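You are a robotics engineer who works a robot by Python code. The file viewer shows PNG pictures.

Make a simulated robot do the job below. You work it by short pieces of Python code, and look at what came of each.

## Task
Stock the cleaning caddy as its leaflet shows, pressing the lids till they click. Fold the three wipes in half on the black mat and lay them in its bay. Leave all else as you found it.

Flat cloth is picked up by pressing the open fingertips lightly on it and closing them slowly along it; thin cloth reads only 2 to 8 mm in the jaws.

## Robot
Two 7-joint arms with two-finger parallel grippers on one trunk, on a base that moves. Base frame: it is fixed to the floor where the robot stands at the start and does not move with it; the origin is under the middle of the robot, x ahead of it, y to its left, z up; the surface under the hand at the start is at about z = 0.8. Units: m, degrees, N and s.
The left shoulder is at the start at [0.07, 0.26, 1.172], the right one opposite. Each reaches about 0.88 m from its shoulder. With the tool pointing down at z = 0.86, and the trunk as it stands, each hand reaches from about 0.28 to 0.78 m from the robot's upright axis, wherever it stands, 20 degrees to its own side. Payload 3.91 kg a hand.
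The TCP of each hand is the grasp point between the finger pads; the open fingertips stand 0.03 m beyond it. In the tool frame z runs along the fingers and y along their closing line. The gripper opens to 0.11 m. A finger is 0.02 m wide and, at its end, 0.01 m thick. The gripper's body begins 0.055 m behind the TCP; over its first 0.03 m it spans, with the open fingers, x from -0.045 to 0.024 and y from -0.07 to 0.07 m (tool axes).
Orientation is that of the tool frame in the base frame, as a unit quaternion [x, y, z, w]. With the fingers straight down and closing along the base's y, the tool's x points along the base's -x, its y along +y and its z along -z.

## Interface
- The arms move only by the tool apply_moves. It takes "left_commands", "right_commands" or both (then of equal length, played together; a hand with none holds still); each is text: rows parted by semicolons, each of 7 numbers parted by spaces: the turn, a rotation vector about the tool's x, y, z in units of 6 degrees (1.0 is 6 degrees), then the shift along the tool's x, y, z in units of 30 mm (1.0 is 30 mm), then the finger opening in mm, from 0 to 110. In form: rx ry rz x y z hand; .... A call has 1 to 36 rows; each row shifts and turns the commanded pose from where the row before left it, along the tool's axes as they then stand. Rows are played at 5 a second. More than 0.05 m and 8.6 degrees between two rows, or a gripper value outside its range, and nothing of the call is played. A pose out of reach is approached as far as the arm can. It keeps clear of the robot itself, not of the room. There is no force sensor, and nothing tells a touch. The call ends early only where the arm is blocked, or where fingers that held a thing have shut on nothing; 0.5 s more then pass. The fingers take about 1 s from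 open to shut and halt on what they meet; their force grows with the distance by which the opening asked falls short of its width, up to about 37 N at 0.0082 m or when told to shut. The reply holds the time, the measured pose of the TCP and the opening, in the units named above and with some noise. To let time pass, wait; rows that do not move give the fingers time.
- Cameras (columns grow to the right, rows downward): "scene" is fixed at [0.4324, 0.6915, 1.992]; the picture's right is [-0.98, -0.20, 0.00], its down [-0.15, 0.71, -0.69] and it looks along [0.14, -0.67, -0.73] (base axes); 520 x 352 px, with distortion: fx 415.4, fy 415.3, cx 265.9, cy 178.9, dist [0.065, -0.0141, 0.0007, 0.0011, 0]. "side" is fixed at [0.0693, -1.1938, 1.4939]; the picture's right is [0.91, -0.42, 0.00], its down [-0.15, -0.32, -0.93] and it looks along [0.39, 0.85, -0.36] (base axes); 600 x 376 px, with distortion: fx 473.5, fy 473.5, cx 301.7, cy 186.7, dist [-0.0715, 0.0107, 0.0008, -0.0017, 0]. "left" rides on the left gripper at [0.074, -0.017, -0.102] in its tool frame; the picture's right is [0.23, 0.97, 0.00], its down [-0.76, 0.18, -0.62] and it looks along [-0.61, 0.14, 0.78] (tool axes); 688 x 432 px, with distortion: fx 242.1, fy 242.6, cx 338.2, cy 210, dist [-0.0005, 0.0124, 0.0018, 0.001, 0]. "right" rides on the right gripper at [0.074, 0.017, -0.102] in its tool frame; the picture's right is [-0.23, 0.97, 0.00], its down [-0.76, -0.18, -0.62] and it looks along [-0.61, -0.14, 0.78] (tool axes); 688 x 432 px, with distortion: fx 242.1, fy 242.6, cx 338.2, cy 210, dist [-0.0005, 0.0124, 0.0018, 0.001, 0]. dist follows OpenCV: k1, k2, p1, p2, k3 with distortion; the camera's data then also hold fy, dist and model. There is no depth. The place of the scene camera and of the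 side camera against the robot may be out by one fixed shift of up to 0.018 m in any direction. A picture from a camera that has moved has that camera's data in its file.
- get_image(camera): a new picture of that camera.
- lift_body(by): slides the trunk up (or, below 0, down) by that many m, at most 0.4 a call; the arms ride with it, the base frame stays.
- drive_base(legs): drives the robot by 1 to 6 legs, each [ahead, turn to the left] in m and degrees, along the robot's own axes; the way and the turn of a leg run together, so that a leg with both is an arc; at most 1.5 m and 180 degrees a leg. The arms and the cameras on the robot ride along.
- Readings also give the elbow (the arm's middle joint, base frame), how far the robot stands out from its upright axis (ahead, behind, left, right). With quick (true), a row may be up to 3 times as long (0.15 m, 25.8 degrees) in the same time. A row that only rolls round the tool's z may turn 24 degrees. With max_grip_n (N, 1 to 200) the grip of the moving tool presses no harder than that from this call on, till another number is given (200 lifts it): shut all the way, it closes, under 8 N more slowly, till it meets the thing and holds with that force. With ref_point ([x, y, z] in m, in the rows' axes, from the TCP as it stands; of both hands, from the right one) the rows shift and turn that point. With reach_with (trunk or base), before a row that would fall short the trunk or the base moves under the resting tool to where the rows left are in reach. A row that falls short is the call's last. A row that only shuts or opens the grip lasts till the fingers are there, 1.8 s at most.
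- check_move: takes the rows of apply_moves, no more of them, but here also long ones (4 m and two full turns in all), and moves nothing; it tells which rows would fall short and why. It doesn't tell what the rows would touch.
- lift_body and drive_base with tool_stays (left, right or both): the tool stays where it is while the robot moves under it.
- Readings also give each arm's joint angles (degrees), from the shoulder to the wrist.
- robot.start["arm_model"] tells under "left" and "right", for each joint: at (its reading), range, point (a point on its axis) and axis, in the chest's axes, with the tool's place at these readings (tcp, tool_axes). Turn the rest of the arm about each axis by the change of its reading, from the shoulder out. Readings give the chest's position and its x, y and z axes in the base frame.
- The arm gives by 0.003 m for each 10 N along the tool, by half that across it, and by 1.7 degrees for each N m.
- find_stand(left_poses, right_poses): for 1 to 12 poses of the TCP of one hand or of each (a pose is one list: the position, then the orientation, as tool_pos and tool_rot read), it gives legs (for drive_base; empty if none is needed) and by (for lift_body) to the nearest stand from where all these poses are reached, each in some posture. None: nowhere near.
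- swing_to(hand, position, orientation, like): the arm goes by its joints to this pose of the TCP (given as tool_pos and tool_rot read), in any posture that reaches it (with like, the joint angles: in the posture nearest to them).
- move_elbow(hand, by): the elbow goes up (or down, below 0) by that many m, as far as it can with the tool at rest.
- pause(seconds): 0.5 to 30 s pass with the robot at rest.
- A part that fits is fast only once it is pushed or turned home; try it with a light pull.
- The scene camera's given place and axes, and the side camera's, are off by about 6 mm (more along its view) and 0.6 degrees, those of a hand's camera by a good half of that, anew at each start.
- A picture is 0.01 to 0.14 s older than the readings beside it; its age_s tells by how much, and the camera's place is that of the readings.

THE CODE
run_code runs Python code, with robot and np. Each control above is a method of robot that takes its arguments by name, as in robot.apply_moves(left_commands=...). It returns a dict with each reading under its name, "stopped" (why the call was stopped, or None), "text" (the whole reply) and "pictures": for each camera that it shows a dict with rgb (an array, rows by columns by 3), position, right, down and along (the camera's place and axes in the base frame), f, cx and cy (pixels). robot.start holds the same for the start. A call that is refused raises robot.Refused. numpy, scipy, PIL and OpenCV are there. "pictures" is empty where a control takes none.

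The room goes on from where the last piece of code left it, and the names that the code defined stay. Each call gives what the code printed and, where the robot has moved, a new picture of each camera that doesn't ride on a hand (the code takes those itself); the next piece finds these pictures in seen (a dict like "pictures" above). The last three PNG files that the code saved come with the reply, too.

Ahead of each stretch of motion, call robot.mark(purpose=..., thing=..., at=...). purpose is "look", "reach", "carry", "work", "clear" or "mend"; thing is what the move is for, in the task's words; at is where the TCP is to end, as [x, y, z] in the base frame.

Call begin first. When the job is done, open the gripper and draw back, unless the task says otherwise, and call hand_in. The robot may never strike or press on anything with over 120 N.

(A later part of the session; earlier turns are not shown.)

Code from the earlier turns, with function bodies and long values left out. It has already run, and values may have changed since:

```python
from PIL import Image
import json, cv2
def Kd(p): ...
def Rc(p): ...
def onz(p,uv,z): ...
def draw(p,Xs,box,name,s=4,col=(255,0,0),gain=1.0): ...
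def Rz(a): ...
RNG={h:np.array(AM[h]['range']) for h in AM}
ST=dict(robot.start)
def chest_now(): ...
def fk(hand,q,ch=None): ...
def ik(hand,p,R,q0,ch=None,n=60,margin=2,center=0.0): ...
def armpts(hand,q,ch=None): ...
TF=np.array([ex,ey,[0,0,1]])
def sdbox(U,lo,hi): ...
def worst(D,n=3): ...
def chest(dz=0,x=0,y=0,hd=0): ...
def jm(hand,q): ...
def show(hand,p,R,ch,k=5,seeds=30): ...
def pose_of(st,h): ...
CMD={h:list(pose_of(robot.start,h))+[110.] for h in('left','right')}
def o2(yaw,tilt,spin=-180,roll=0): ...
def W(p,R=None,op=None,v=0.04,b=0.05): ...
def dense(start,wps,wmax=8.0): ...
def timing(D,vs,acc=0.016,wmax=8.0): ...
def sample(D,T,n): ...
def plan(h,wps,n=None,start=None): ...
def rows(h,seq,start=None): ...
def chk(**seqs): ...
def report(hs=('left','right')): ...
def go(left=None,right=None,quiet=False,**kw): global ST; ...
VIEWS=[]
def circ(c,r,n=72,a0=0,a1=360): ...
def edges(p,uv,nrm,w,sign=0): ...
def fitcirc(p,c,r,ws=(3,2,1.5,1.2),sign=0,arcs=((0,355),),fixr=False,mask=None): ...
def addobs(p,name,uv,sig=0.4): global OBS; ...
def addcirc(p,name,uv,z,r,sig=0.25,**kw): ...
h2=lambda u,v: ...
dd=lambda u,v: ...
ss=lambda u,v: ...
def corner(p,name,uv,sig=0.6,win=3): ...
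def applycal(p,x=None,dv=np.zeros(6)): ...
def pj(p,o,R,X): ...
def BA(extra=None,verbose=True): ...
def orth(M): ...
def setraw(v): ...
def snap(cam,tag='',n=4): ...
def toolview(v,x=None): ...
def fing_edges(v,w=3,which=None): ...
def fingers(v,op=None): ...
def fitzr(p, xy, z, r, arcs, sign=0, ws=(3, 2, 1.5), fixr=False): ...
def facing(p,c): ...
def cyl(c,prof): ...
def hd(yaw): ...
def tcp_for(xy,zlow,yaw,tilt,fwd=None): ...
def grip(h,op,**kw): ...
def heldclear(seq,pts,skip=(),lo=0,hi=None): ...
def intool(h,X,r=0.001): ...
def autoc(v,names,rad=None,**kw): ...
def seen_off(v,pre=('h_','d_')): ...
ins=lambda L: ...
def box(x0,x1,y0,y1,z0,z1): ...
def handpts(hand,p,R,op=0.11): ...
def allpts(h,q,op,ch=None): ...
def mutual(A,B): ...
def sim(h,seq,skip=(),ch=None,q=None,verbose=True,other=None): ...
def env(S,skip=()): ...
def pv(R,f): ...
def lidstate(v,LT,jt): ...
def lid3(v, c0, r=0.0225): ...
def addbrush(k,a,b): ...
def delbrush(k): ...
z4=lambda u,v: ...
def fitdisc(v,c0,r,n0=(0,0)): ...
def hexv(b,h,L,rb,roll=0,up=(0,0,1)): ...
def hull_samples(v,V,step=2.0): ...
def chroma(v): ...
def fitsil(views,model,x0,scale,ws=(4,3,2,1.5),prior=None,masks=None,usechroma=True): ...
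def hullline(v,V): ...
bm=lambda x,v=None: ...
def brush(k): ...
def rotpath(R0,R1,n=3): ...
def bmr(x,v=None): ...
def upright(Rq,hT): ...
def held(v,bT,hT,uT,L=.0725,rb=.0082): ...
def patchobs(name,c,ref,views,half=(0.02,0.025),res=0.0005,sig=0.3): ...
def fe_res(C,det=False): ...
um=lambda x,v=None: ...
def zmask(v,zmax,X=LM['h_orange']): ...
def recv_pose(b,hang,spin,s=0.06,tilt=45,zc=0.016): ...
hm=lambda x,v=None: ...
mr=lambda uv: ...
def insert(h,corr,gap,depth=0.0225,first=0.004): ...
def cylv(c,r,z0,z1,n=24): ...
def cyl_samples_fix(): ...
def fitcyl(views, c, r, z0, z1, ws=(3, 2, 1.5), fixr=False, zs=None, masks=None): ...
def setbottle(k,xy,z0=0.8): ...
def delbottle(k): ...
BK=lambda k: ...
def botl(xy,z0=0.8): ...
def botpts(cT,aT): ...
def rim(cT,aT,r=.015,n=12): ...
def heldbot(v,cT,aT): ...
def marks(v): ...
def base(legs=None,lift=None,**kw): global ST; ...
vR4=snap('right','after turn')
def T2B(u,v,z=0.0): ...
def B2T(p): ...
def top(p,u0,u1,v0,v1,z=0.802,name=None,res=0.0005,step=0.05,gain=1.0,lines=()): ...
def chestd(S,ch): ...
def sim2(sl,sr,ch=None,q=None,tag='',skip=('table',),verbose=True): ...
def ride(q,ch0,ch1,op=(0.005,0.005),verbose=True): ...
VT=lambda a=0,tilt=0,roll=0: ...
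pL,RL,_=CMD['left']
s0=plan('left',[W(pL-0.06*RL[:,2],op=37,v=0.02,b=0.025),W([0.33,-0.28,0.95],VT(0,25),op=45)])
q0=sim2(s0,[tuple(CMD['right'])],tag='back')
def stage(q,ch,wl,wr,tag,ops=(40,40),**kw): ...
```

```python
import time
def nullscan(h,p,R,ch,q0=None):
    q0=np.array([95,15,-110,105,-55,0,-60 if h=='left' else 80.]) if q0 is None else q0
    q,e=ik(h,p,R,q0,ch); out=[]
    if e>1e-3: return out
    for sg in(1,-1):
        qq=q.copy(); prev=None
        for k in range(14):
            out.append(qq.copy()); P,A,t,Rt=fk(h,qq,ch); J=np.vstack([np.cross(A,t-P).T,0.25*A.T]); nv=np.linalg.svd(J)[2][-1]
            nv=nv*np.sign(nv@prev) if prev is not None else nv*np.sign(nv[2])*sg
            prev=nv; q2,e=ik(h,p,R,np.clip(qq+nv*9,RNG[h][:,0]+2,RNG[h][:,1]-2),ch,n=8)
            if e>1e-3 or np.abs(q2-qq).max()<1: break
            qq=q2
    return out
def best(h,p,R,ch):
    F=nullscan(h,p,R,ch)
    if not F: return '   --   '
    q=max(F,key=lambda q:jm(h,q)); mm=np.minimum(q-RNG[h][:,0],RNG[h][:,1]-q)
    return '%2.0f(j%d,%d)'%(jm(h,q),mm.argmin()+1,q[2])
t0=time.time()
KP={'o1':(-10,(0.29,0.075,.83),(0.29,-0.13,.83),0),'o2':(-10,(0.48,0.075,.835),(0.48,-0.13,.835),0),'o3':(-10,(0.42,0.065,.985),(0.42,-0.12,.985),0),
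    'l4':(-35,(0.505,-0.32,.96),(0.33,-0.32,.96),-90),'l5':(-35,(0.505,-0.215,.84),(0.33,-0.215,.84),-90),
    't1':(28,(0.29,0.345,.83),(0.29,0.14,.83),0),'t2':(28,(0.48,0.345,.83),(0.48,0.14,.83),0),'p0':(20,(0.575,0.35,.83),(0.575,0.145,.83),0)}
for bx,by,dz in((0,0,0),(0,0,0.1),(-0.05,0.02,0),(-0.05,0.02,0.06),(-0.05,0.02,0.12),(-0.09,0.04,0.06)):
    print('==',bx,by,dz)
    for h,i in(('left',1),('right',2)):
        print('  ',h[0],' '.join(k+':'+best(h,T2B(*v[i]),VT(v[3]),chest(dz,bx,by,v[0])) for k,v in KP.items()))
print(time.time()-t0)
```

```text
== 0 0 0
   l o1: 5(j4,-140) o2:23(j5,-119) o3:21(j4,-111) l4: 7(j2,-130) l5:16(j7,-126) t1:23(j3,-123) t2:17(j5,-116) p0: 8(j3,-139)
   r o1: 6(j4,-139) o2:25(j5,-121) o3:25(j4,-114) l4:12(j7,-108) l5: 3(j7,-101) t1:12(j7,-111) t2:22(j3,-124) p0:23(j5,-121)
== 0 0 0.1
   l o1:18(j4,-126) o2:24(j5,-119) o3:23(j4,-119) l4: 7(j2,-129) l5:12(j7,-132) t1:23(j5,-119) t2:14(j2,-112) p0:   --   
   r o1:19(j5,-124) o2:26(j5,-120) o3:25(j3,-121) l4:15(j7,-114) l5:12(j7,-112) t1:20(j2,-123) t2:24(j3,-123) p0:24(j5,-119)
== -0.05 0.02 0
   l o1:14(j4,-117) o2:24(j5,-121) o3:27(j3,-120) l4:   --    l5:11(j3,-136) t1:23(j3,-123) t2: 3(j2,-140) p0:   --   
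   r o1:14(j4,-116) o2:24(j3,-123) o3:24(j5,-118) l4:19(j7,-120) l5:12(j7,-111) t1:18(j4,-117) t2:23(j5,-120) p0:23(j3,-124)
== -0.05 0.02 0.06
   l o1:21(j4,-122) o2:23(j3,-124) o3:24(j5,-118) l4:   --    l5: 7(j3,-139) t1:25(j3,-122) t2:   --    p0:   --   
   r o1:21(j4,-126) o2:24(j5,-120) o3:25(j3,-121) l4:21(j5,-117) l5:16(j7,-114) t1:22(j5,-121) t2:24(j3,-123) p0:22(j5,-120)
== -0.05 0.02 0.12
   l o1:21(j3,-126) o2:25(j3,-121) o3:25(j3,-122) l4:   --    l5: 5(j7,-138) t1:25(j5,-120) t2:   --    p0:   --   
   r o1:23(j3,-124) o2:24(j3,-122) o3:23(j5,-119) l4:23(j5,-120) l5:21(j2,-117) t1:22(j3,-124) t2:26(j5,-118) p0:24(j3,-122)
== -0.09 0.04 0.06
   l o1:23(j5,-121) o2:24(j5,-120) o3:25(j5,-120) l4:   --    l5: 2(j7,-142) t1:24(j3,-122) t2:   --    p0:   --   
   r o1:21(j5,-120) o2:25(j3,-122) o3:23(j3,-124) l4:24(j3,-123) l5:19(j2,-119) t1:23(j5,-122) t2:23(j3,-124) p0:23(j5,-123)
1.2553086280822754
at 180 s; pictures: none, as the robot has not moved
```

```python
def VT(a=0,lean=0,side=0):
    # fingers down, closing along the table's u (turned by a); lean>0: fingers point ahead; side>0: fingers point to the camera's side
    return o2(84.5+a,side,-180,lean)
print(VT(0,20)[:,2],VT(0,0,20)[:,2])
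def arc(st,ahead,turn):
    x,y,h=st; t=np.radians(turn); c=ahead*(np.sinc(t/2/np.pi)); a=np.radians(h)+t/2
    return (x+c*np.cos(a),y+c*np.sin(a),h+turn)
b0=tuple(ST['robot x, y, heading'])
def cycle(q,ch,chl,vl_,vr_,tag):
    q=stage(q,ch,*[[W(T2B(0.37,v_,0.90)),W(T2B(0.445,v_,0.837))] for v_ in(vl_,vr_)],tag+' fold')
    q=stage(q,ch,*[[W(T2B(0.42,v_,0.87)),W(T2B(0.38,v_,0.83)),W(T2B(0.43,v_,0.93))] for v_ in(vl_-.005,vr_+.005)],tag+' crease')
    # turn the pair while lifting, in the chest's frame, so that the base turn brings it over the bay
    hq=lambda c:np.degrees(np.arctan2(c[1][1,0],c[1][0,0])); dh=hq(chl)-hq(ch)
    cm=T2B(0.43,(vl_+vr_)/2,0.93); ce=ch[0]+ch[1]@(chl[1].T@(T2B(0.4165,-0.27,0.985)-chl[0])); hw=(vl_-vr_-0.01)/2
    wl=[];wr=[]
    for t in np.linspace(0,1,5)[1:]:
        a=(-90-dh)*t; c=cm*(1-t)+ce*t; c[2]=0.93+(0.055)*min(1,t*2); d=Rz(a)@T2B(0,hw)
        wl.append(W(c+d,VT(a))); wr.append(W(c-d,VT(a)))
    q=stage(q,ch,wl,wr,tag+' turn'); ride(q,ch,chl)
    q=stage(q,chl,*[[W(T2B(u_,-0.32,0.96)),W(T2B(u_,-0.23,0.84)),W(T2B(u_,-0.22,0.95))] for u_ in(0.4165+hw,0.4165-hw)],tag+' lay')
    return q
for dz,leg1,leg2 in((0.06,(0,17),(0,-30)),(0,(-0.05,16),(0.08,-28))):
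    b1=arc(b0,*leg1); b2=arc(b1,*leg2); ch=chest(dz,*b1); chl=chest(dz,*b2); print('=====',np.round(b1,3),np.round(b2,3),dz); ride(q0,chest_now(),ch)
    vl_,vr_=0.075,-0.131
    q=stage(q0,ch,[W(T2B(0.38,-0.08,0.96),VT(-120,0,10)),W(T2B(0.35,0.03,0.94),VT(-60)),W(T2B(0.31,vl_,0.90),VT()),W(T2B(0.295,vl_,0.83))],[W(T2B(0.40,-0.33,1.0),VT(0,0,20)),W(T2B(0.32,vr_-.02,0.93),VT(0,0,5)),W(T2B(0.295,vr_,0.88),VT()),W(T2B(0.295,vr_,0.83))],'pinch')
    q=cycle(q,ch,chl,vl_,vr_,'o')
```

```text
[-0.3404  0.0328 -0.9397] [ 0.0328  0.3404 -0.9397]
===== [ -0.002  -0.003 -10.4  ] [ -0.002  -0.003 -40.4  ] 0.06
ride [('l:shelf', 84), ('r:shelf', 87), ('r:yellow', 93), ('r:greenT', 94)]
pinch 25 rows mutual 38
    l [  82    5 -118  132  -73  -25  130] err 0.0002 jm (6, 4) step 9 [('chest', 120), ('baywall', 121), ('shelf', 142)]
    r [  86    5 -121  129  -67  -23  -64] err 0.0002 jm (5, 4) step 5 [('baywall', 33), ('purple', 68), ('blueT', 79)]
o fold 7 rows mutual 52
    l [  87   15 -114  107  -67  -10   96] err 0.0000 jm (11, 5) step 9 [('shelf', 111), ('chest', 127), ('rails', 130)]
    r [  90    9 -118  102  -62   -6  -94] err 0.0002 jm (15, 4) step 8 [('baywall', 33), ('shelf', 92), ('leaflet', 118)]
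o crease 7 rows mutual 42
    l [  97   15 -108  118  -72   -1  106] err 0.0001 jm (12, 5) step 5 [('shelf', 114), ('rails', 134), ('leaflet', 141)]
    r [ 100   11 -112  113  -67    1  -85] err 0.0001 jm (17, 5) step 5 [('baywall', 34), ('shelf', 96), ('leaflet', 121)]
o turn 10 rows mutual 40
    l [ 106    5 -116   80  -68   20   20] err 0.0001 jm (12, 5) step 12 [('shelf', -4), ('leaflet', 17), ('rails', 26)]
    r [ 103    5 -103  114  -74    7  -16] err 0.0002 jm (10, 5) step 10 [('baywall', 82), ('shelf', 97), ('rails', 120)]
ride [('l:shelf', -7), ('l:rails', -5), ('l:leaflet', 10), ('l:orange', 89)]
o lay 9 rows mutual 42
    l [ 103   12 -117   91  -65   12   24] err 0.0001 jm (16, 5) step 7 [('shelf', 19), ('baywall', 25), ('orange', 28)]
    r [  99   -2 -104  112  -74    3  -11] err 0.0001 jm (10, 5) step 4 [('baywall', 25), ('redC', 38), ('redT', 41)]
===== [ -0.049   0.013 -11.4  ] [  0.023  -0.021 -39.4  ] 0
ride [('r:purple', 61), ('r:greenT', 65), ('r:blueT', 72), ('r:greenC', 75)]
pinch 25 rows mutual 35
    l [  89   10 -108  131  -77  -13  126] err 0.0002 jm (7, 5) step 9 [('baywall', 95), ('shelf', 147), ('chest', 166)]
    r [  95   10 -115  128  -67  -11  -71] err 0.0001 jm (12, 4) step 5 [('baywall', 33), ('purple', 52), ('blueT', 60)]
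o fold 7 rows mutual 52
    l [  92   16 -108  102  -73   -2   91] err 0.0000 jm (7, 5) step 9 [('shelf', 121), ('rails', 141), ('leaflet', 149)]
    r [  97    9 -116   95  -65    4 -100] err 0.0002 jm (16, 5) step 8 [('baywall', 33), ('shelf', 104), ('leaflet', 129)]
o crease 7 rows mutual 42
    l [ 101   17 -102  110  -78    7   99] err 0.0002 jm (6, 5) step 5 [('shelf', 124), ('rails', 146), ('leaflet', 151)]
    r [ 106   11 -110  103  -70   12  -94] err 0.0001 jm (14, 5) step 5 [('baywall', 34), ('shelf', 109), ('leaflet', 133)]
o turn 11 rows mutual 40
    l [ 110    6 -108   86  -75   21   23] err 0.0002 jm (5, 5) step 9 [('shelf', 68), ('rails', 84), ('leaflet', 89)]
    r [110   7 -97 123 -76  14  -7] err 0.0001 jm (8, 5) step 10 [('baywall', 81), ('shelf', 136), ('leaflet', 155)]
ride [('l:shelf', 13), ('l:rails', 21), ('l:leaflet', 40), ('l:orange', 89)]
o lay 9 rows mutual 42
    l [ 107   13 -109   98  -73   14   28] err 0.0002 jm (9, 5) step 7 [('shelf', -5), ('leaflet', 11), ('baywall', 25)]
    r [105  -1 -97 122 -76   9  -1] err 0.0002 jm (8, 5) step 5 [('baywall', 25), ('redC', 38), ('redT', 41)]
at 180 s; pictures: none, as the robot has not moved
```

```python
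for dz,st in((0.06,(0,0,-40)),(0,(0.023,-0.021,-39.4)),(0.06,(0,0,-30)),(0.0,(0,0,-30))):
  chl=chest(dz,*st); print('==',dz,st)
  for side in(0,12,20):
    for v_,z in((-0.2,0.975),(-0.32,0.955)):
        p=T2B(0.5145,v_,z+0.0); R=VT(-90,0,side); q,e=ik('left',p,R,[103,12,-115,91,-65,12,24],chl)
        a=armpts('left',q,chl); b=handpts('left',p,R,0.005); da=[env(x[None])['shelf'] for x in a]; i=int(np.argmin(da))
        p2=T2B(0.3185,v_,z); q2,e2=ik('right',p2,R,[99,0,-104,112,-74,3,-11],chl)
        print(side,v_,q.round(),'%.3f'%e,'arm',i,B2T(a[i,:3]).round(3),round(da[i]*1000),'hand',worst(env(b),2),'R',q2.round(),round(chestd(np.vstack([armpts('right',q2,chl)[6:],handpts('right',p2,R,0.005)]),chl)*1000))
```

```text
== 0.06 (0, 0, -40)
0 -0.2 [ 106.   14. -115.   95.  -68.   13.   25.] 0.000 arm 11 [ 0.522 -0.184  1.165] 46 hand [('shelf', 24), ('leaflet', 51)] R [ 101.   -4. -101.  114.  -75.    6.   -7.] 183
0 -0.32 [ 101.   -6. -120.   61.  -67.   24.   14.] 0.000 arm 11 [ 0.519 -0.302  1.145] 49 hand [('orange', 31), ('shelf', 44)] R [ 100.   12. -107.  113.  -73.    4.  -25.] 251
12 -0.2 [ 107.   11. -117.  101.  -70.    2.   33.] 0.000 arm 11 [ 0.485 -0.185  1.163] 84 hand [('shelf', 23), ('leaflet', 53)] R [ 102.   -3. -101.  123.  -74.   -9.    1.] 155
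12 -0.32 [ 102.   -8. -120.   69.  -68.   11.   22.] 0.000 arm 11 [ 0.481 -0.303  1.142] 87 hand [('orange', 29), ('shelf', 38)] R [  99.   16. -106.  122.  -70.  -11.  -20.] 225
20 -0.2 [ 108.    7. -119.  104.  -73.   -4.   39.] 0.000 arm 18 [ 0.468 -0.2    1.102] 106 hand [('shelf', 34), ('leaflet', 62)] R [ 102.   -3. -103.  129.  -74.  -19.    7.] 136
20 -0.32 [ 103.  -10. -122.   72.  -70.    4.   26.] 0.000 arm 11 [ 0.457 -0.304  1.136] 111 hand [('orange', 29), ('shelf', 45)] R [  98.   18. -106.  127.  -68.  -21.  -18.] 208
== 0 (0.023, -0.021, -39.4)
0 -0.2 [ 112.   16. -111.  103.  -71.   17.   30.] 0.000 arm 11 [ 0.524 -0.184  1.165] 45 hand [('shelf', 24), ('leaflet', 51)] R [108.  -4. -93. 121. -77.  13.   2.] 147
0 -0.32 [ 108.   -3. -115.   73.  -70.   24.   20.] 0.000 arm 11 [ 0.521 -0.303  1.145] 47 hand [('orange', 31), ('shelf', 44)] R [ 106.   13. -101.  122.  -76.   10.  -16.] 212
12 -0.2 [ 114.   12. -112.  109.  -74.    7.   38.] 0.000 arm 11 [ 0.486 -0.186  1.163] 82 hand [('shelf', 23), ('leaflet', 53)] R [109.  -3. -94. 130. -76.  -0.  11.] 117
12 -0.32 [ 109.   -5. -116.   79.  -72.   13.   27.] 0.000 arm 11 [ 0.483 -0.304  1.143] 85 hand [('orange', 29), ('shelf', 38)] R [ 106.   16. -100.  131.  -74.   -4.   -9.] 184
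20 -0.2 [ 115.    8. -114.  112.  -77.    2.   45.] 0.000 arm 9 [ 0.544 -0.011  1.3  ] 93 hand [('shelf', 34), ('leaflet', 62)] R [111.  -5. -95. 136. -77. -10.  18.] 96
20 -0.32 [ 110.   -8. -117.   82.  -74.    7.   32.] 0.000 arm 9 [ 0.49  -0.101  1.267] 98 hand [('orange', 29), ('shelf', 45)] R [ 106.   17. -101.  137.  -73.  -14.   -5.] 166
== 0.06 (0, 0, -30)
0 -0.2 [ 105.   -0. -115.   81.  -67.   18.   16.] 0.000 arm 11 [ 0.52  -0.183  1.165] 49 hand [('shelf', 24), ('leaflet', 51)] R [ 101.    6. -101.  124.  -76.    3.    3.] 183
0 -0.32 [ 100.  -21. -127.   47.  -67.   37.    7.] 0.036 arm 11 [ 0.518 -0.28   1.142] 50 hand [('orange', 31), ('shelf', 44)] R [ 100.   24. -107.  124.  -74.    1.  -16.] 234
12 -0.2 [ 106.   -2. -116.   88.  -69.    6.   24.] 0.000 arm 11 [ 0.482 -0.184  1.162] 86 hand [('shelf', 23), ('leaflet', 53)] R [ 102.    5. -103.  133.  -76.  -11.   13.] 150
12 -0.32 [  92.  -21. -101.   42.  -82.   -2.   -2.] 0.005 arm 8 [ 0.475 -0.331  1.141] 93 hand [('orange', 29), ('shelf', 38)] R [ 100.   26. -107.  132.  -72.  -14.  -10.] 204
20 -0.2 [ 107.   -5. -118.   92.  -71.   -1.   30.] 0.000 arm 18 [ 0.468 -0.2    1.102] 106 hand [('shelf', 34), ('leaflet', 62)] R [ 103.    2. -105.  138.  -78.  -21.   21.] 127
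20 -0.32 [  92.  -21. -103.   48.  -82.   -9.    4.] 0.004 arm 18 [ 0.468 -0.316  1.082] 112 hand [('orange', 29), ('shelf', 45)] R [  99.   27. -108.  137.  -72.  -25.   -7.] 186
== 0.0 (0, 0, -30)
0 -0.2 [ 111.    0. -113.   82.  -70.   24.   16.] 0.000 arm 11 [ 0.519 -0.183  1.165] 49 hand [('shelf', 24), ('leaflet', 51)] R [108.   7. -95. 126. -77.  12.   5.] 173
0 -0.32 [ 108.  -21. -128.   50.  -69.   46.    7.] 0.052 arm 11 [ 0.519 -0.277  1.143] 49 hand [('orange', 31), ('shelf', 44)] R [ 107.   25. -103.  126.  -77.    9.  -14.] 223
12 -0.2 [ 113.   -2. -113.   89.  -71.   12.   24.] 0.000 arm 11 [ 0.482 -0.183  1.162] 86 hand [('shelf', 23), ('leaflet', 53)] R [109.   7. -96. 135. -77.  -1.  14.] 139
12 -0.32 [ 101.  -21. -106.   46.  -82.    9.    1.] 0.005 arm 11 [ 0.475 -0.295  1.14 ] 93 hand [('orange', 29), ('shelf', 38)] R [ 107.   27. -102.  135.  -75.   -4.   -8.] 192
20 -0.2 [ 114.   -4. -114.   93.  -73.    5.   29.] 0.000 arm 18 [ 0.468 -0.2    1.102] 106 hand [('shelf', 34), ('leaflet', 62)] R [111.   5. -98. 141. -78. -10.  22.] 117
20 -0.32 [ 102.  -21. -107.   52.  -82.    1.    8.] 0.005 arm 18 [ 0.468 -0.315  1.082] 112 hand [('orange', 29), ('shelf', 45)] R [ 107.   28. -103.  141.  -75.  -14.   -3.] 174
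at 180 s; pictures: none, as the robot has not moved
```

```python
def rel(p,R,chA,chB):
    # the pose now (chest at chA) that rides to (p,R) when the chest has gone to chB
    M=chA[1]@chB[1].T; return chA[0]+M@(np.asarray(p)-chB[0]),M@R
def both(wl,wr,start=None):
    st=start or CMD; n=max(len(plan('left',wl,start=st['left'])),len(plan('right',wr,start=st['right'])))
    return plan('left',wl,n=n,start=st['left']),plan('right',wr,n=n,start=st['right'])
leg1=(-0.04,17); b1=arc(b0,*leg1); ch0=chest_now(); ch1=chest(0.06,*b1)
vl_,vr_=0.075,-0.131; U1=0.296
hl,Rh=rel(T2B(0.33,vl_,0.965),VT(),ch0,ch1); hr,_=rel(T2B(0.33,vr_,0.965),VT(),ch0,ch1); print(hl,hr)
pL,RL,_=CMD['left']; pR,RR,_=CMD['right']
wl=[W(pL-0.06*RL[:,2],op=37,v=0.02,b=0.025),W([0.36,-0.24,0.945],o2(-85,25),op=42),W([0.39,-0.13,0.935],o2(-45,8)),W([0.39,-0.08,0.92],o2(10,0)),W(hl,Rh,op=44)]
sl=plan('left',wl); n=len(sl)
wr=[W([0.29,-0.42,0.99],o2(68,22),op=44),W([0.30,-0.30,0.97],o2(68,6)),W(hr,Rh)]
sr=plan('right',wr); print(len(sl),len(sr)); sr=[tuple(CMD['right'])]*(n-len(sr)-2)+plan('right',wr,n=len(sr)+2)
q=sim2(sl,sr,tag='hover'); ride(q,ch0,ch1,op=(.044,.044))
q=stage(q,ch1,*[[W(T2B(U1,v_,0.87),VT()),W(T2B(U1,v_,0.83))] for v_ in(vl_,vr_)],'pinch')
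q=stage(q,ch1,*[[W(T2B(0.37,v_,0.90)),W(T2B(0.445,v_,0.837))] for v_ in(vl_,vr_)],'fold')
q=stage(q,ch1,*[[W(T2B(0.42,v_,0.87)),W(T2B(0.38,v_,0.83)),W(T2B(0.42,v_,0.975))] for v_ in(vl_-.005,vr_+.005)],'crease')
b2=arc(b1,0.04,-30); ch2=chest(0.06,*b2); P=ride(q,ch1,ch2); print(b2,[B2T(P[h][0]).round(3) for h in P])
def pair(c0,a0,c1,a1,hw,n=4,side=0):
    wl=[];wr=[]
    for t in np.linspace(0,1,n+1)[1:]:
        a=a0+(a1-a0)*t; c=c0*(1-t)+c1*t; d=Rz(a)@T2B(0,hw); wl.append(W(c+d,VT(a,0,side*t))); wr.append(W(c-d,VT(a,0,side*t)))
    return wl,wr
wl,wr=pair((P['left'][0]+P['right'][0])/2,-30,T2B(0.4165,-0.325,0.965),-90,0.098)
q=stage(q,ch2,wl,wr,'turn',ops=(5,5))
q=stage(q,ch2,*[[W(T2B(u_,-0.32,0.94)),W(T2B(u_,-0.23,0.84)),W(T2B(u_,-0.22,0.92))] for u_ in(0.4165+.098,0.4165-.098)],'lay',ops=(5,5))
chk(left=sl,right=sr)
```

```text
[ 0.3684 -0.0783  0.904 ] [ 0.2895 -0.2686  0.904 ]
27 11
hover 27 rows mutual 52
    l [ 103   12 -107  132  -70    0  123] err 0.0002 jm (12, 4) step 10 [('blue', 2), ('blueC', 8), ('red', 12)]
    r [ 105   13 -110  129  -68    1  -71] err 0.0001 jm (14, 4) step 8 [('baywall', 43), ('yellow', 44), ('blueT', 46)]
ride [('r:baywall', 43), ('l:table', 74), ('r:table', 74), ('r:caddy', 97)]
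pinch 6 rows mutual 52
    l [  85    7 -118  125  -68  -20  120] err 0.0002 jm (12, 4) step 6 [('chest', 161), ('baywall', 212), ('shelf', 232)]
    r [  87   10 -120  123  -65  -19  -74] err 0.0002 jm (15, 4) step 6 [('baywall', 33), ('shelf', 170), ('caddy', 179)]
fold 7 rows mutual 52
    l [  89   13 -117   99  -63   -5   90] err 0.0000 jm (16, 5) step 8 [('shelf', 118), ('rails', 137), ('leaflet', 146)]
    r [  90    9 -119   93  -61   -2 -101] err 0.0002 jm (18, 5) step 9 [('baywall', 33), ('shelf', 97), ('leaflet', 123)]
crease 8 rows mutual 42
    l [ 104   15 -108  113  -72    7  103] err 0.0001 jm (12, 5) step 5 [('shelf', 120), ('rails', 142), ('leaflet', 148)]
    r [ 105   13 -110  109  -70    8  -90] err 0.0001 jm (14, 5) step 5 [('baywall', 34), ('shelf', 101), ('leaflet', 126)]
ride [('r:blueT', 42), ('r:redT', 43), ('r:blueC', 54), ('r:redC', 54)]
(np.float64(-0.0037826871384414942), np.float64(-0.0071528617012720595), -40.4) [array([ 0.427, -0.182,  0.975]), array([ 0.329, -0.352,  0.975])]
turn 10 rows mutual 40
    l [ 104   -5 -124   65  -63   27   17] err 0.0001 jm (13, 5) step 12 [('shelf', 34), ('orange', 34), ('purple', 58)]
    r [ 101   11 -105  112  -74    5  -25] err 0.0001 jm (10, 5) step 9 [('redT', 36), ('blueT', 43), ('redC', 47)]
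lay 8 rows mutual 39
    l [ 102   11 -123   91  -59   12   25] err 0.0001 jm (18, 2) step 6 [('orange', 28), ('baywall', 36), ('shelf', 40)]
    r [  94   -3 -105  110  -74   -1  -12] err 0.0001 jm (10, 5) step 4 [('baywall', 36), ('redT', 41), ('redC', 42)]
left every row is in reach
right right hand would fall short: row 23, 24, 25, 26, 27 (row 23: the arm would meet the other arm; short by 0.007 m and 1.0 degrees; the last pose is in reach with the trunk moved by -0.2 m; with reach_with the robot looks for a place from which the rows are in reach)
at 180 s; pictures: scene, side
```

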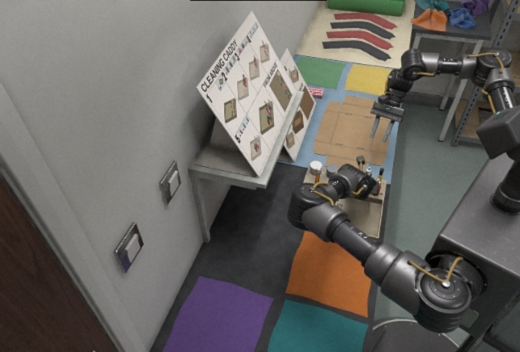

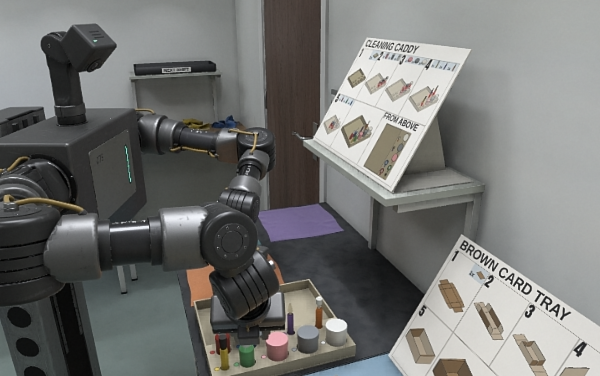

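```python
def chk2(sl,sr):
    n=max(len(sl),len(sr)); S={'left':list(sl)+[sl[-1]]*(n-len(sl)),'right':list(sr)+[sr[-1]]*(n-len(sr))}
    idx=np.unique(np.linspace(0,n-1,min(n,36)).round().astype(int))
    print(robot.check_move(**{h+'_commands':';'.join(rows(h,[S[h][i] for i in idx])) for h in S})['text'])
chk2(sl,sr)
# does the robot's own guard allow the hands at the fold's and the lay-down's spacing?
for hw in (0.098,0.09,0.08):
    c=(hl+hr)/2; d=(hl-hr)/np.linalg.norm(hl-hr)*hw
    chk2(list(sl)+[(c+d,Rh,5)],list(sr)+[(c-d,Rh,5)])
```

```text
every row is in reach
every row is in reach
every row is in reach
every row is in reach
at 180 s; pictures: scene, side
```

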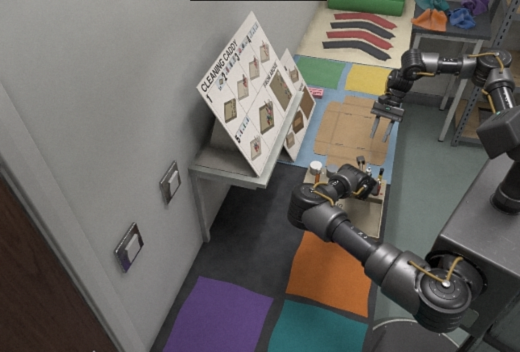

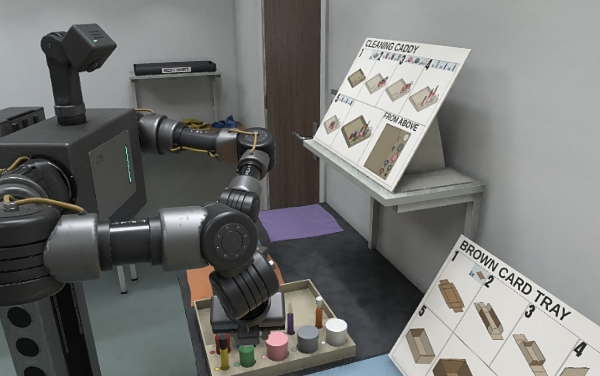

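```python
cr=onz(vR4,np.array([107.,235.]),0.1); print('crate',cr,np.hypot(*cr[:2]))
assert np.hypot(*cr[:2])>0.45
robot.mark(purpose='clear',thing='blue bottle',at=(pL-0.06*RL[:,2]).tolist())
go(left=sl[:4],quiet=True)
robot.mark(purpose='reach',thing='orange wipe',at=T2B(U1,vl_,0.83).tolist())
go(left=sl[4:],right=sr[4:])
def base(legs=None,lift=None,**kw):
    global ST
    ch_a=chest_now(); res=robot.drive_base(legs=legs,**kw) if legs is not None else robot.lift_body(by=lift,**kw)
    ST={**ST,**res}
    for h in CMD: CMD[h][:2]=pose_of(ST,h)
    print('base',ST['robot x, y, heading'],'chest',ST['chest position'],'stopped',ST['stopped'],'t',ST['clock'],[B2T(CMD[h][0]).round(4) for h in CMD])
base(lift=0.06); base([list(leg1)])
vl=snap('left','o hover'); vr=snap('right','o hover'); vs=snap('scene','o hover')
top(vl,0.2,0.6,-0.2,0.25,name='a.png',res=0.0005,gain=1.2); top(vr,0.2,0.6,-0.25,0.2,name='b.png',res=0.0005,gain=1.2); report()
```

```text
crate [-0.9007  0.1035  0.1   ] 0.9066599142704816
left pos [ 0.368  -0.0779  0.9043] err mm [-0.4  0.4  0.3] deg [-0.02 -0.01  0.1 ] open 0.0444 q [104.1, 11.5, -108.2, 132.0, -69.5, 0.3, 123.3] armclear [('shelf', 114), ('leaflet', 132)]
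right pos [ 0.2896 -0.2685  0.904 ] err mm [ 0.1  0.1 -0. ] deg [-0.27 -0.04  0.1 ] open 0.0437 q [104.8, 12.8, -109.7, 128.9, -68.6, 1.2, -71.1] armclear [('redT', 150), ('blueT', 153)]
t 186.4 chest [0.0001, -0.0, 1.171] base [-0.0018, -0.0031, -27.4] stopped None
base [-0.0018, -0.0031, -27.4] chest [0.0005, -0.0001, 1.2306] stopped None t 187.8 [array([ 0.3746, -0.0423,  0.9637]), array([ 0.3143, -0.2399,  0.9633])]
base [-0.0398, 0.0084, -10.5] chest [-0.0379, 0.0119, 1.2305] stopped None t 189.3 [array([0.3308, 0.0787, 0.9644]), array([ 0.3317, -0.1279,  0.9636])]
left pos [0.3368 0.0466 0.9644] err mm [0. 0. 0.] deg [0. 0. 0.] open 0.0444 q [104.4, 11.5, -108.5, 132.0, -69.1, 0.4, 123.1] armclear [('shelf', 235), ('leaflet', 256)]
right pos [ 0.3179 -0.1591  0.9636] err mm [0. 0. 0.] deg [0. 0. 0.] open 0.0437 q [105.0, 12.7, -109.9, 128.8, -68.4, 1.4, -71.1] armclear [('shelf', 210), ('leaflet', 227)]
t 189.3 chest [-0.0379, 0.0119, 1.2305] base [-0.0398, 0.0084, -10.5] stopped None
at 189 s; pictures: scene, side, a.png, b.png
```

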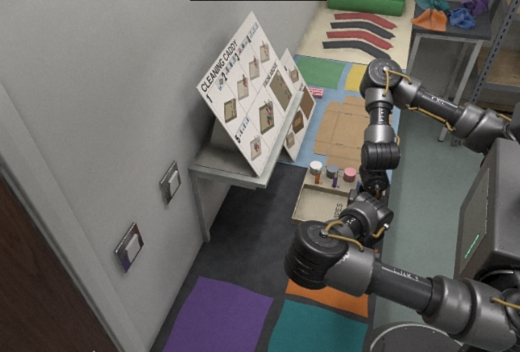

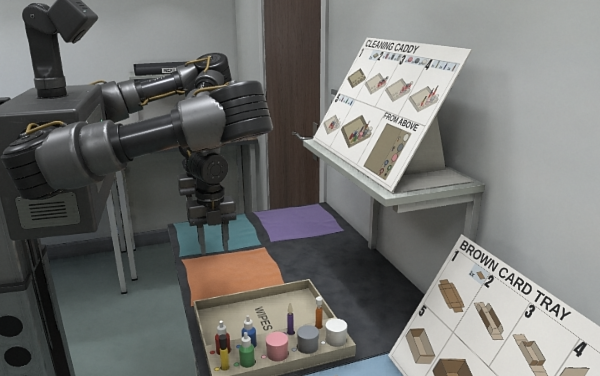

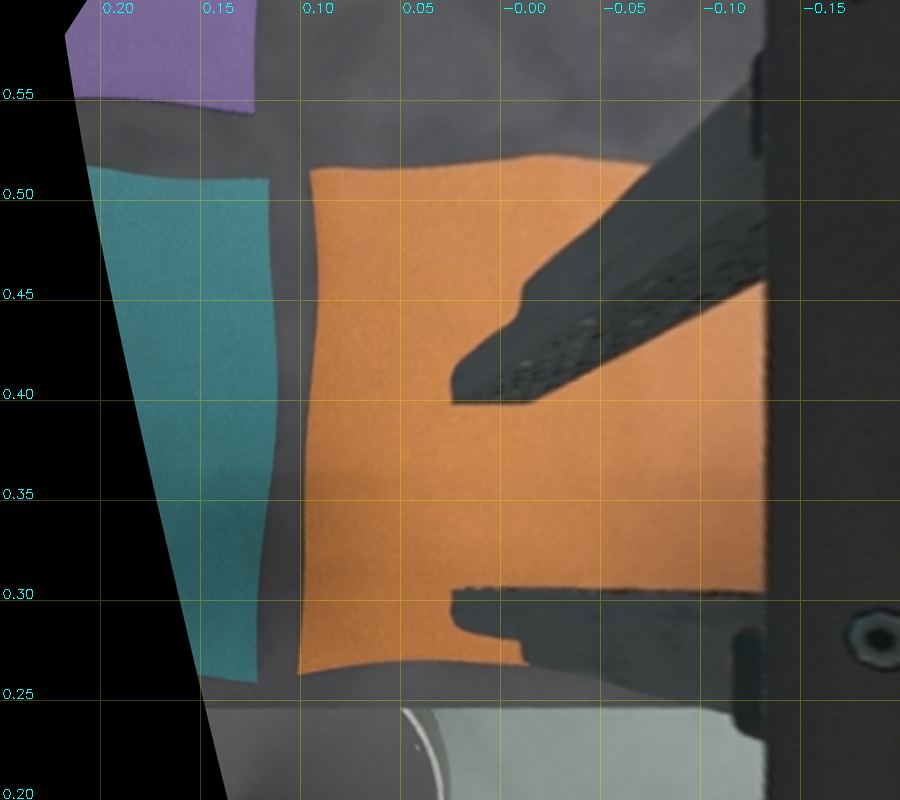

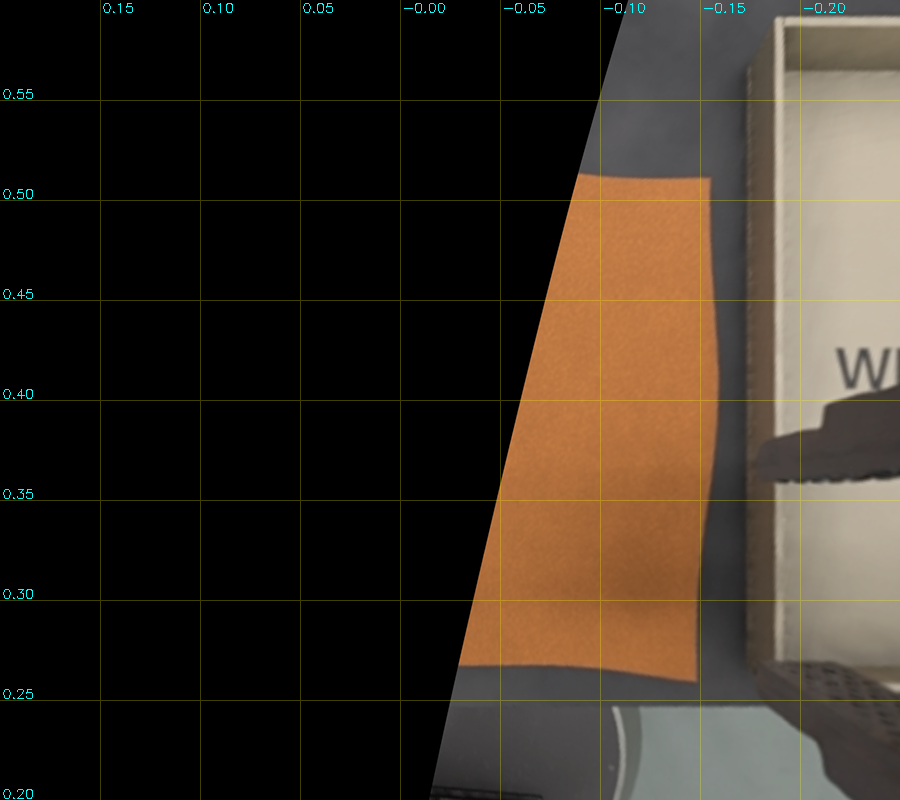

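```python
vl_,vr_=0.076,-0.128
sl,sr=both([W(T2B(0.297,vl_,0.86),VT(),44,b=0.02),W(T2B(0.297,vl_,0.836),v=0.015,b=0.002),W(T2B(0.297,vl_,0.8297),v=0.004)],[W(T2B(0.295,vr_,0.86),VT(),44,b=0.02),W(T2B(0.295,vr_,0.836),v=0.015,b=0.002),W(T2B(0.295,vr_,0.8297),v=0.004)])
sim2(sl,sr)
go(left=sl,right=sr,max_grip_n=200)
vl=snap('left','o touch'); vr=snap('right','o touch')
def two(vl,vr,name='a.png',box=(144,0,544,260),s=2,gain=1.25,Xs=()):
    Image.fromarray(np.hstack([draw(v,Xs,box,None,s,gain=gain) for v in(vl,vr)])).save(name)
two(vl,vr)
```

```text
7 rows mutual 50
    l [  86    6 -119  125  -67  -20  120] err 0.0002 jm (12, 4) step 6 [('chest', 161), ('baywall', 213), ('shelf', 230)]
    r [  87    9 -120  124  -66  -19  -74] err 0.0002 jm (15, 4) step 6 [('baywall', 36), ('shelf', 168), ('chest', 177)]
left pos [0.3022 0.0474 0.8315] err mm [-0.7  0.2  1.8] deg [ 0.16 -0.01 -0.01] open 0.0416 q [86.1, 6.4, -119.0, 125.1, -67.5, -19.7, 120.6] armclear [('table', 129), ('shelf', 237)]
right pos [ 0.2808 -0.1548  0.8314] err mm [-0.6  0.9  1.7] deg [-0.25 -0.07  0.23] open 0.0437 q [87.1, 9.2, -119.9, 124.0, -66.0, -18.8, -73.4] armclear [('baywall', 104), ('table', 128)]
t 191.4 chest [-0.0393, 0.0133, 1.2296] base [-0.0398, 0.0084, -10.5] stopped None
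at 191 s; pictures: scene, side, a.png
```

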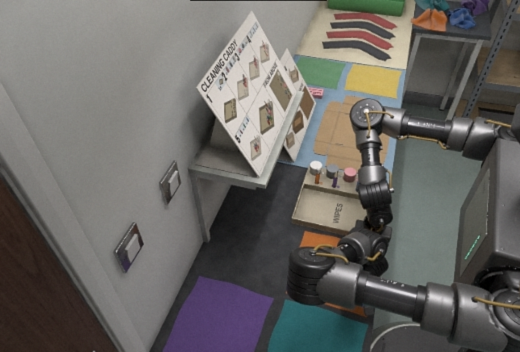

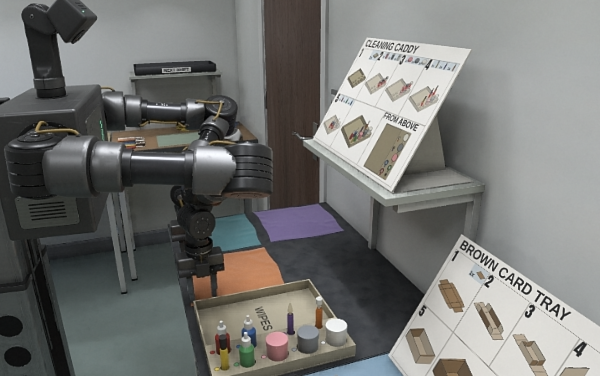

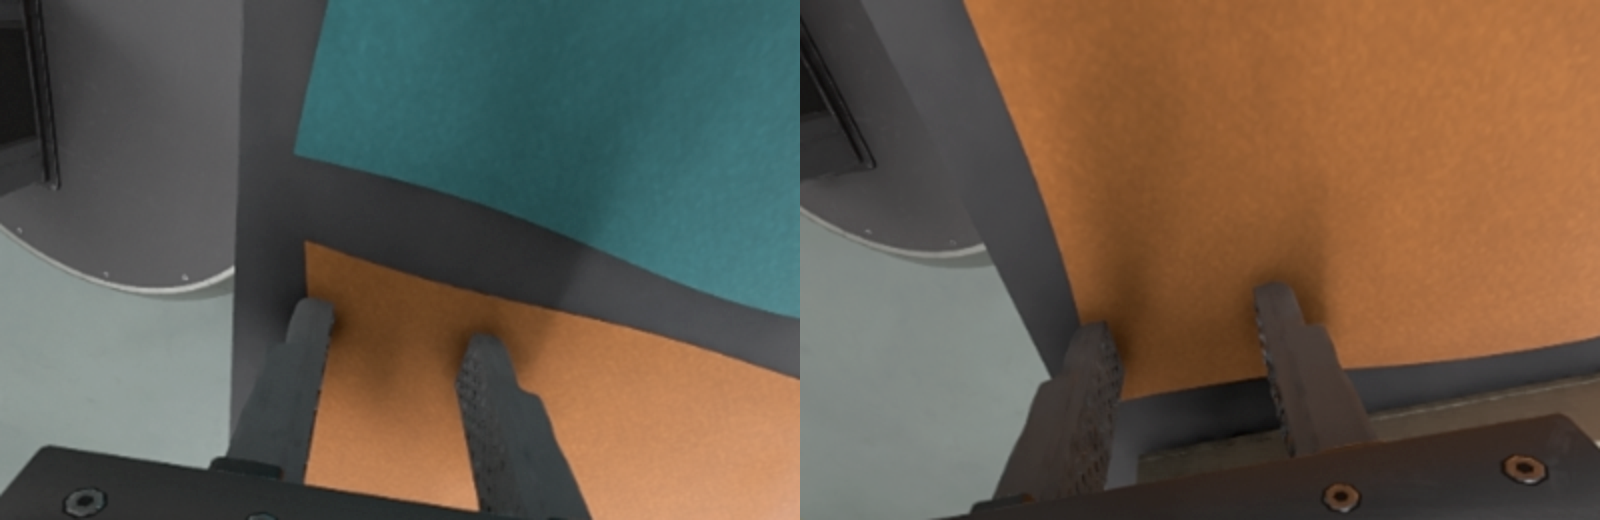

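```python
def ops(seq_ops,hands=('left','right'),shift=None,**kw):
    S={}
    for h in hands:
        p,R,o0=CMD[h]; S[h]=[(p+(np.zeros(3) if shift is None else np.array(shift)*(o0-o)/1000),R,o) for o in seq_ops]
    return go(**S,**kw)
robot.mark(purpose='reach',thing='orange wipe (pinch its near edge)',at=CMD['left'][0].tolist())
ops([38,33,28,23,18,13,7,0])
vl=snap('left','o pinch'); vr=snap('right','o pinch'); two(vl,vr)
```

```text
left pos [0.3022 0.0473 0.8318] err mm [-0.7  0.1  2.1] deg [-0.09 -0.24 -0.09] open 0.0088 q [86.1, 6.4, -118.9, 125.4, -67.5, -20.1, 120.7] armclear [('table', 129), ('shelf', 238)]
right pos [ 0.281  -0.1545  0.8315] err mm [-0.4  1.2  1.8] deg [-0.08 -0.08 -0.18] open 0.0024 q [87.1, 9.3, -119.7, 124.1, -65.9, -18.9, -73.1] armclear [('baywall', 105), ('table', 129)]
t 199.4 chest [-0.039, 0.0132, 1.2296] base [-0.0398, 0.0084, -10.5] stopped None
at 199 s; pictures: scene, side, a.png
```

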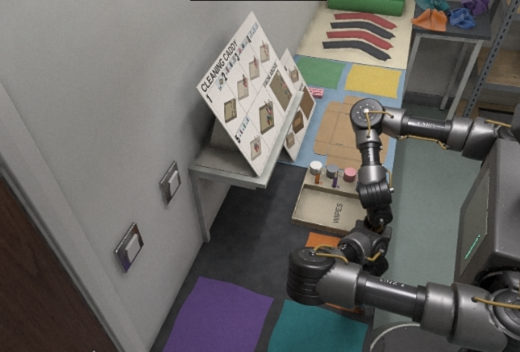

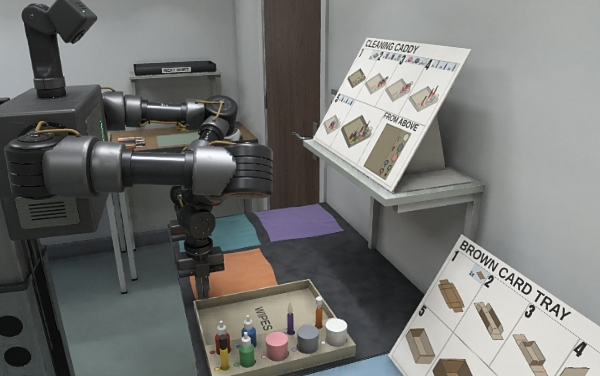

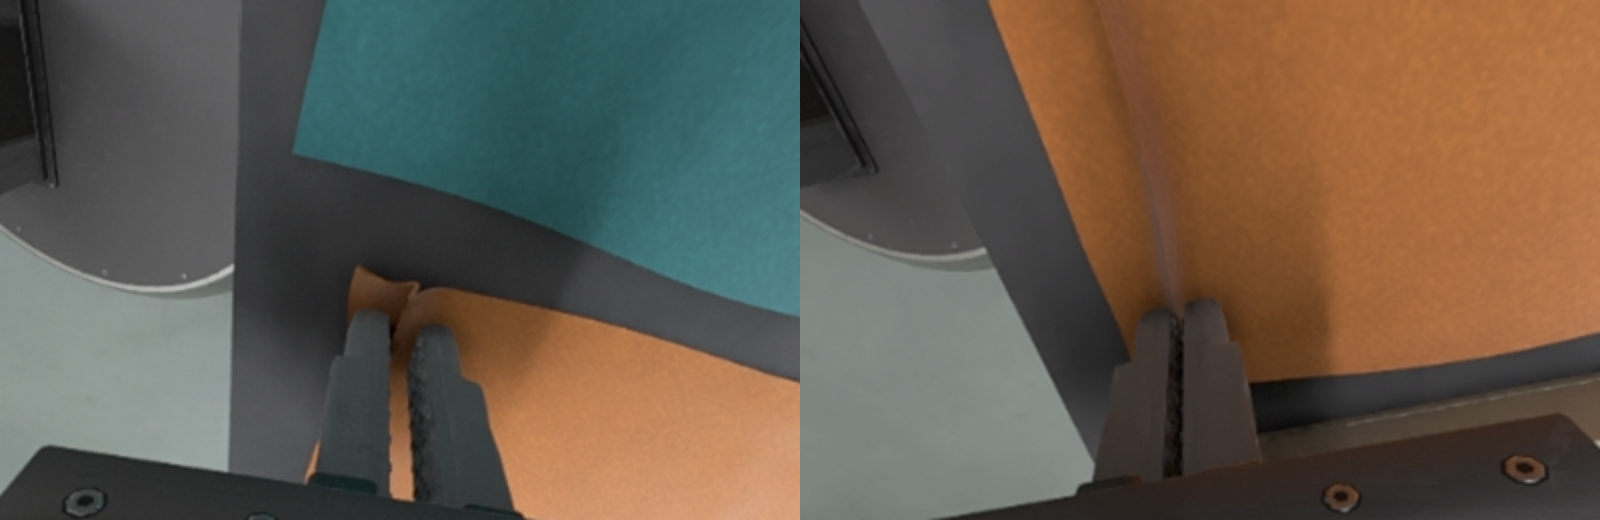

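```python
two(vl,vr,'a.png',box=(284,100,404,220),s=6.5,gain=1.4)
a=top(vl,0.22,0.56,-0.05,0.2,res=0.0004,gain=1.2,step=0.025); b=top(vr,0.22,0.56,-0.22,0.0,res=0.0004,gain=1.2,step=0.025)
Image.fromarray(np.hstack([a,b])).save('b.png')
Image.fromarray(np.vstack([vl['rgb'],vr['rgb']])).resize((1032,1296),Image.BICUBIC).save('c.png')
```

```text
at 199 s; pictures: a.png, b.png, c.png
```

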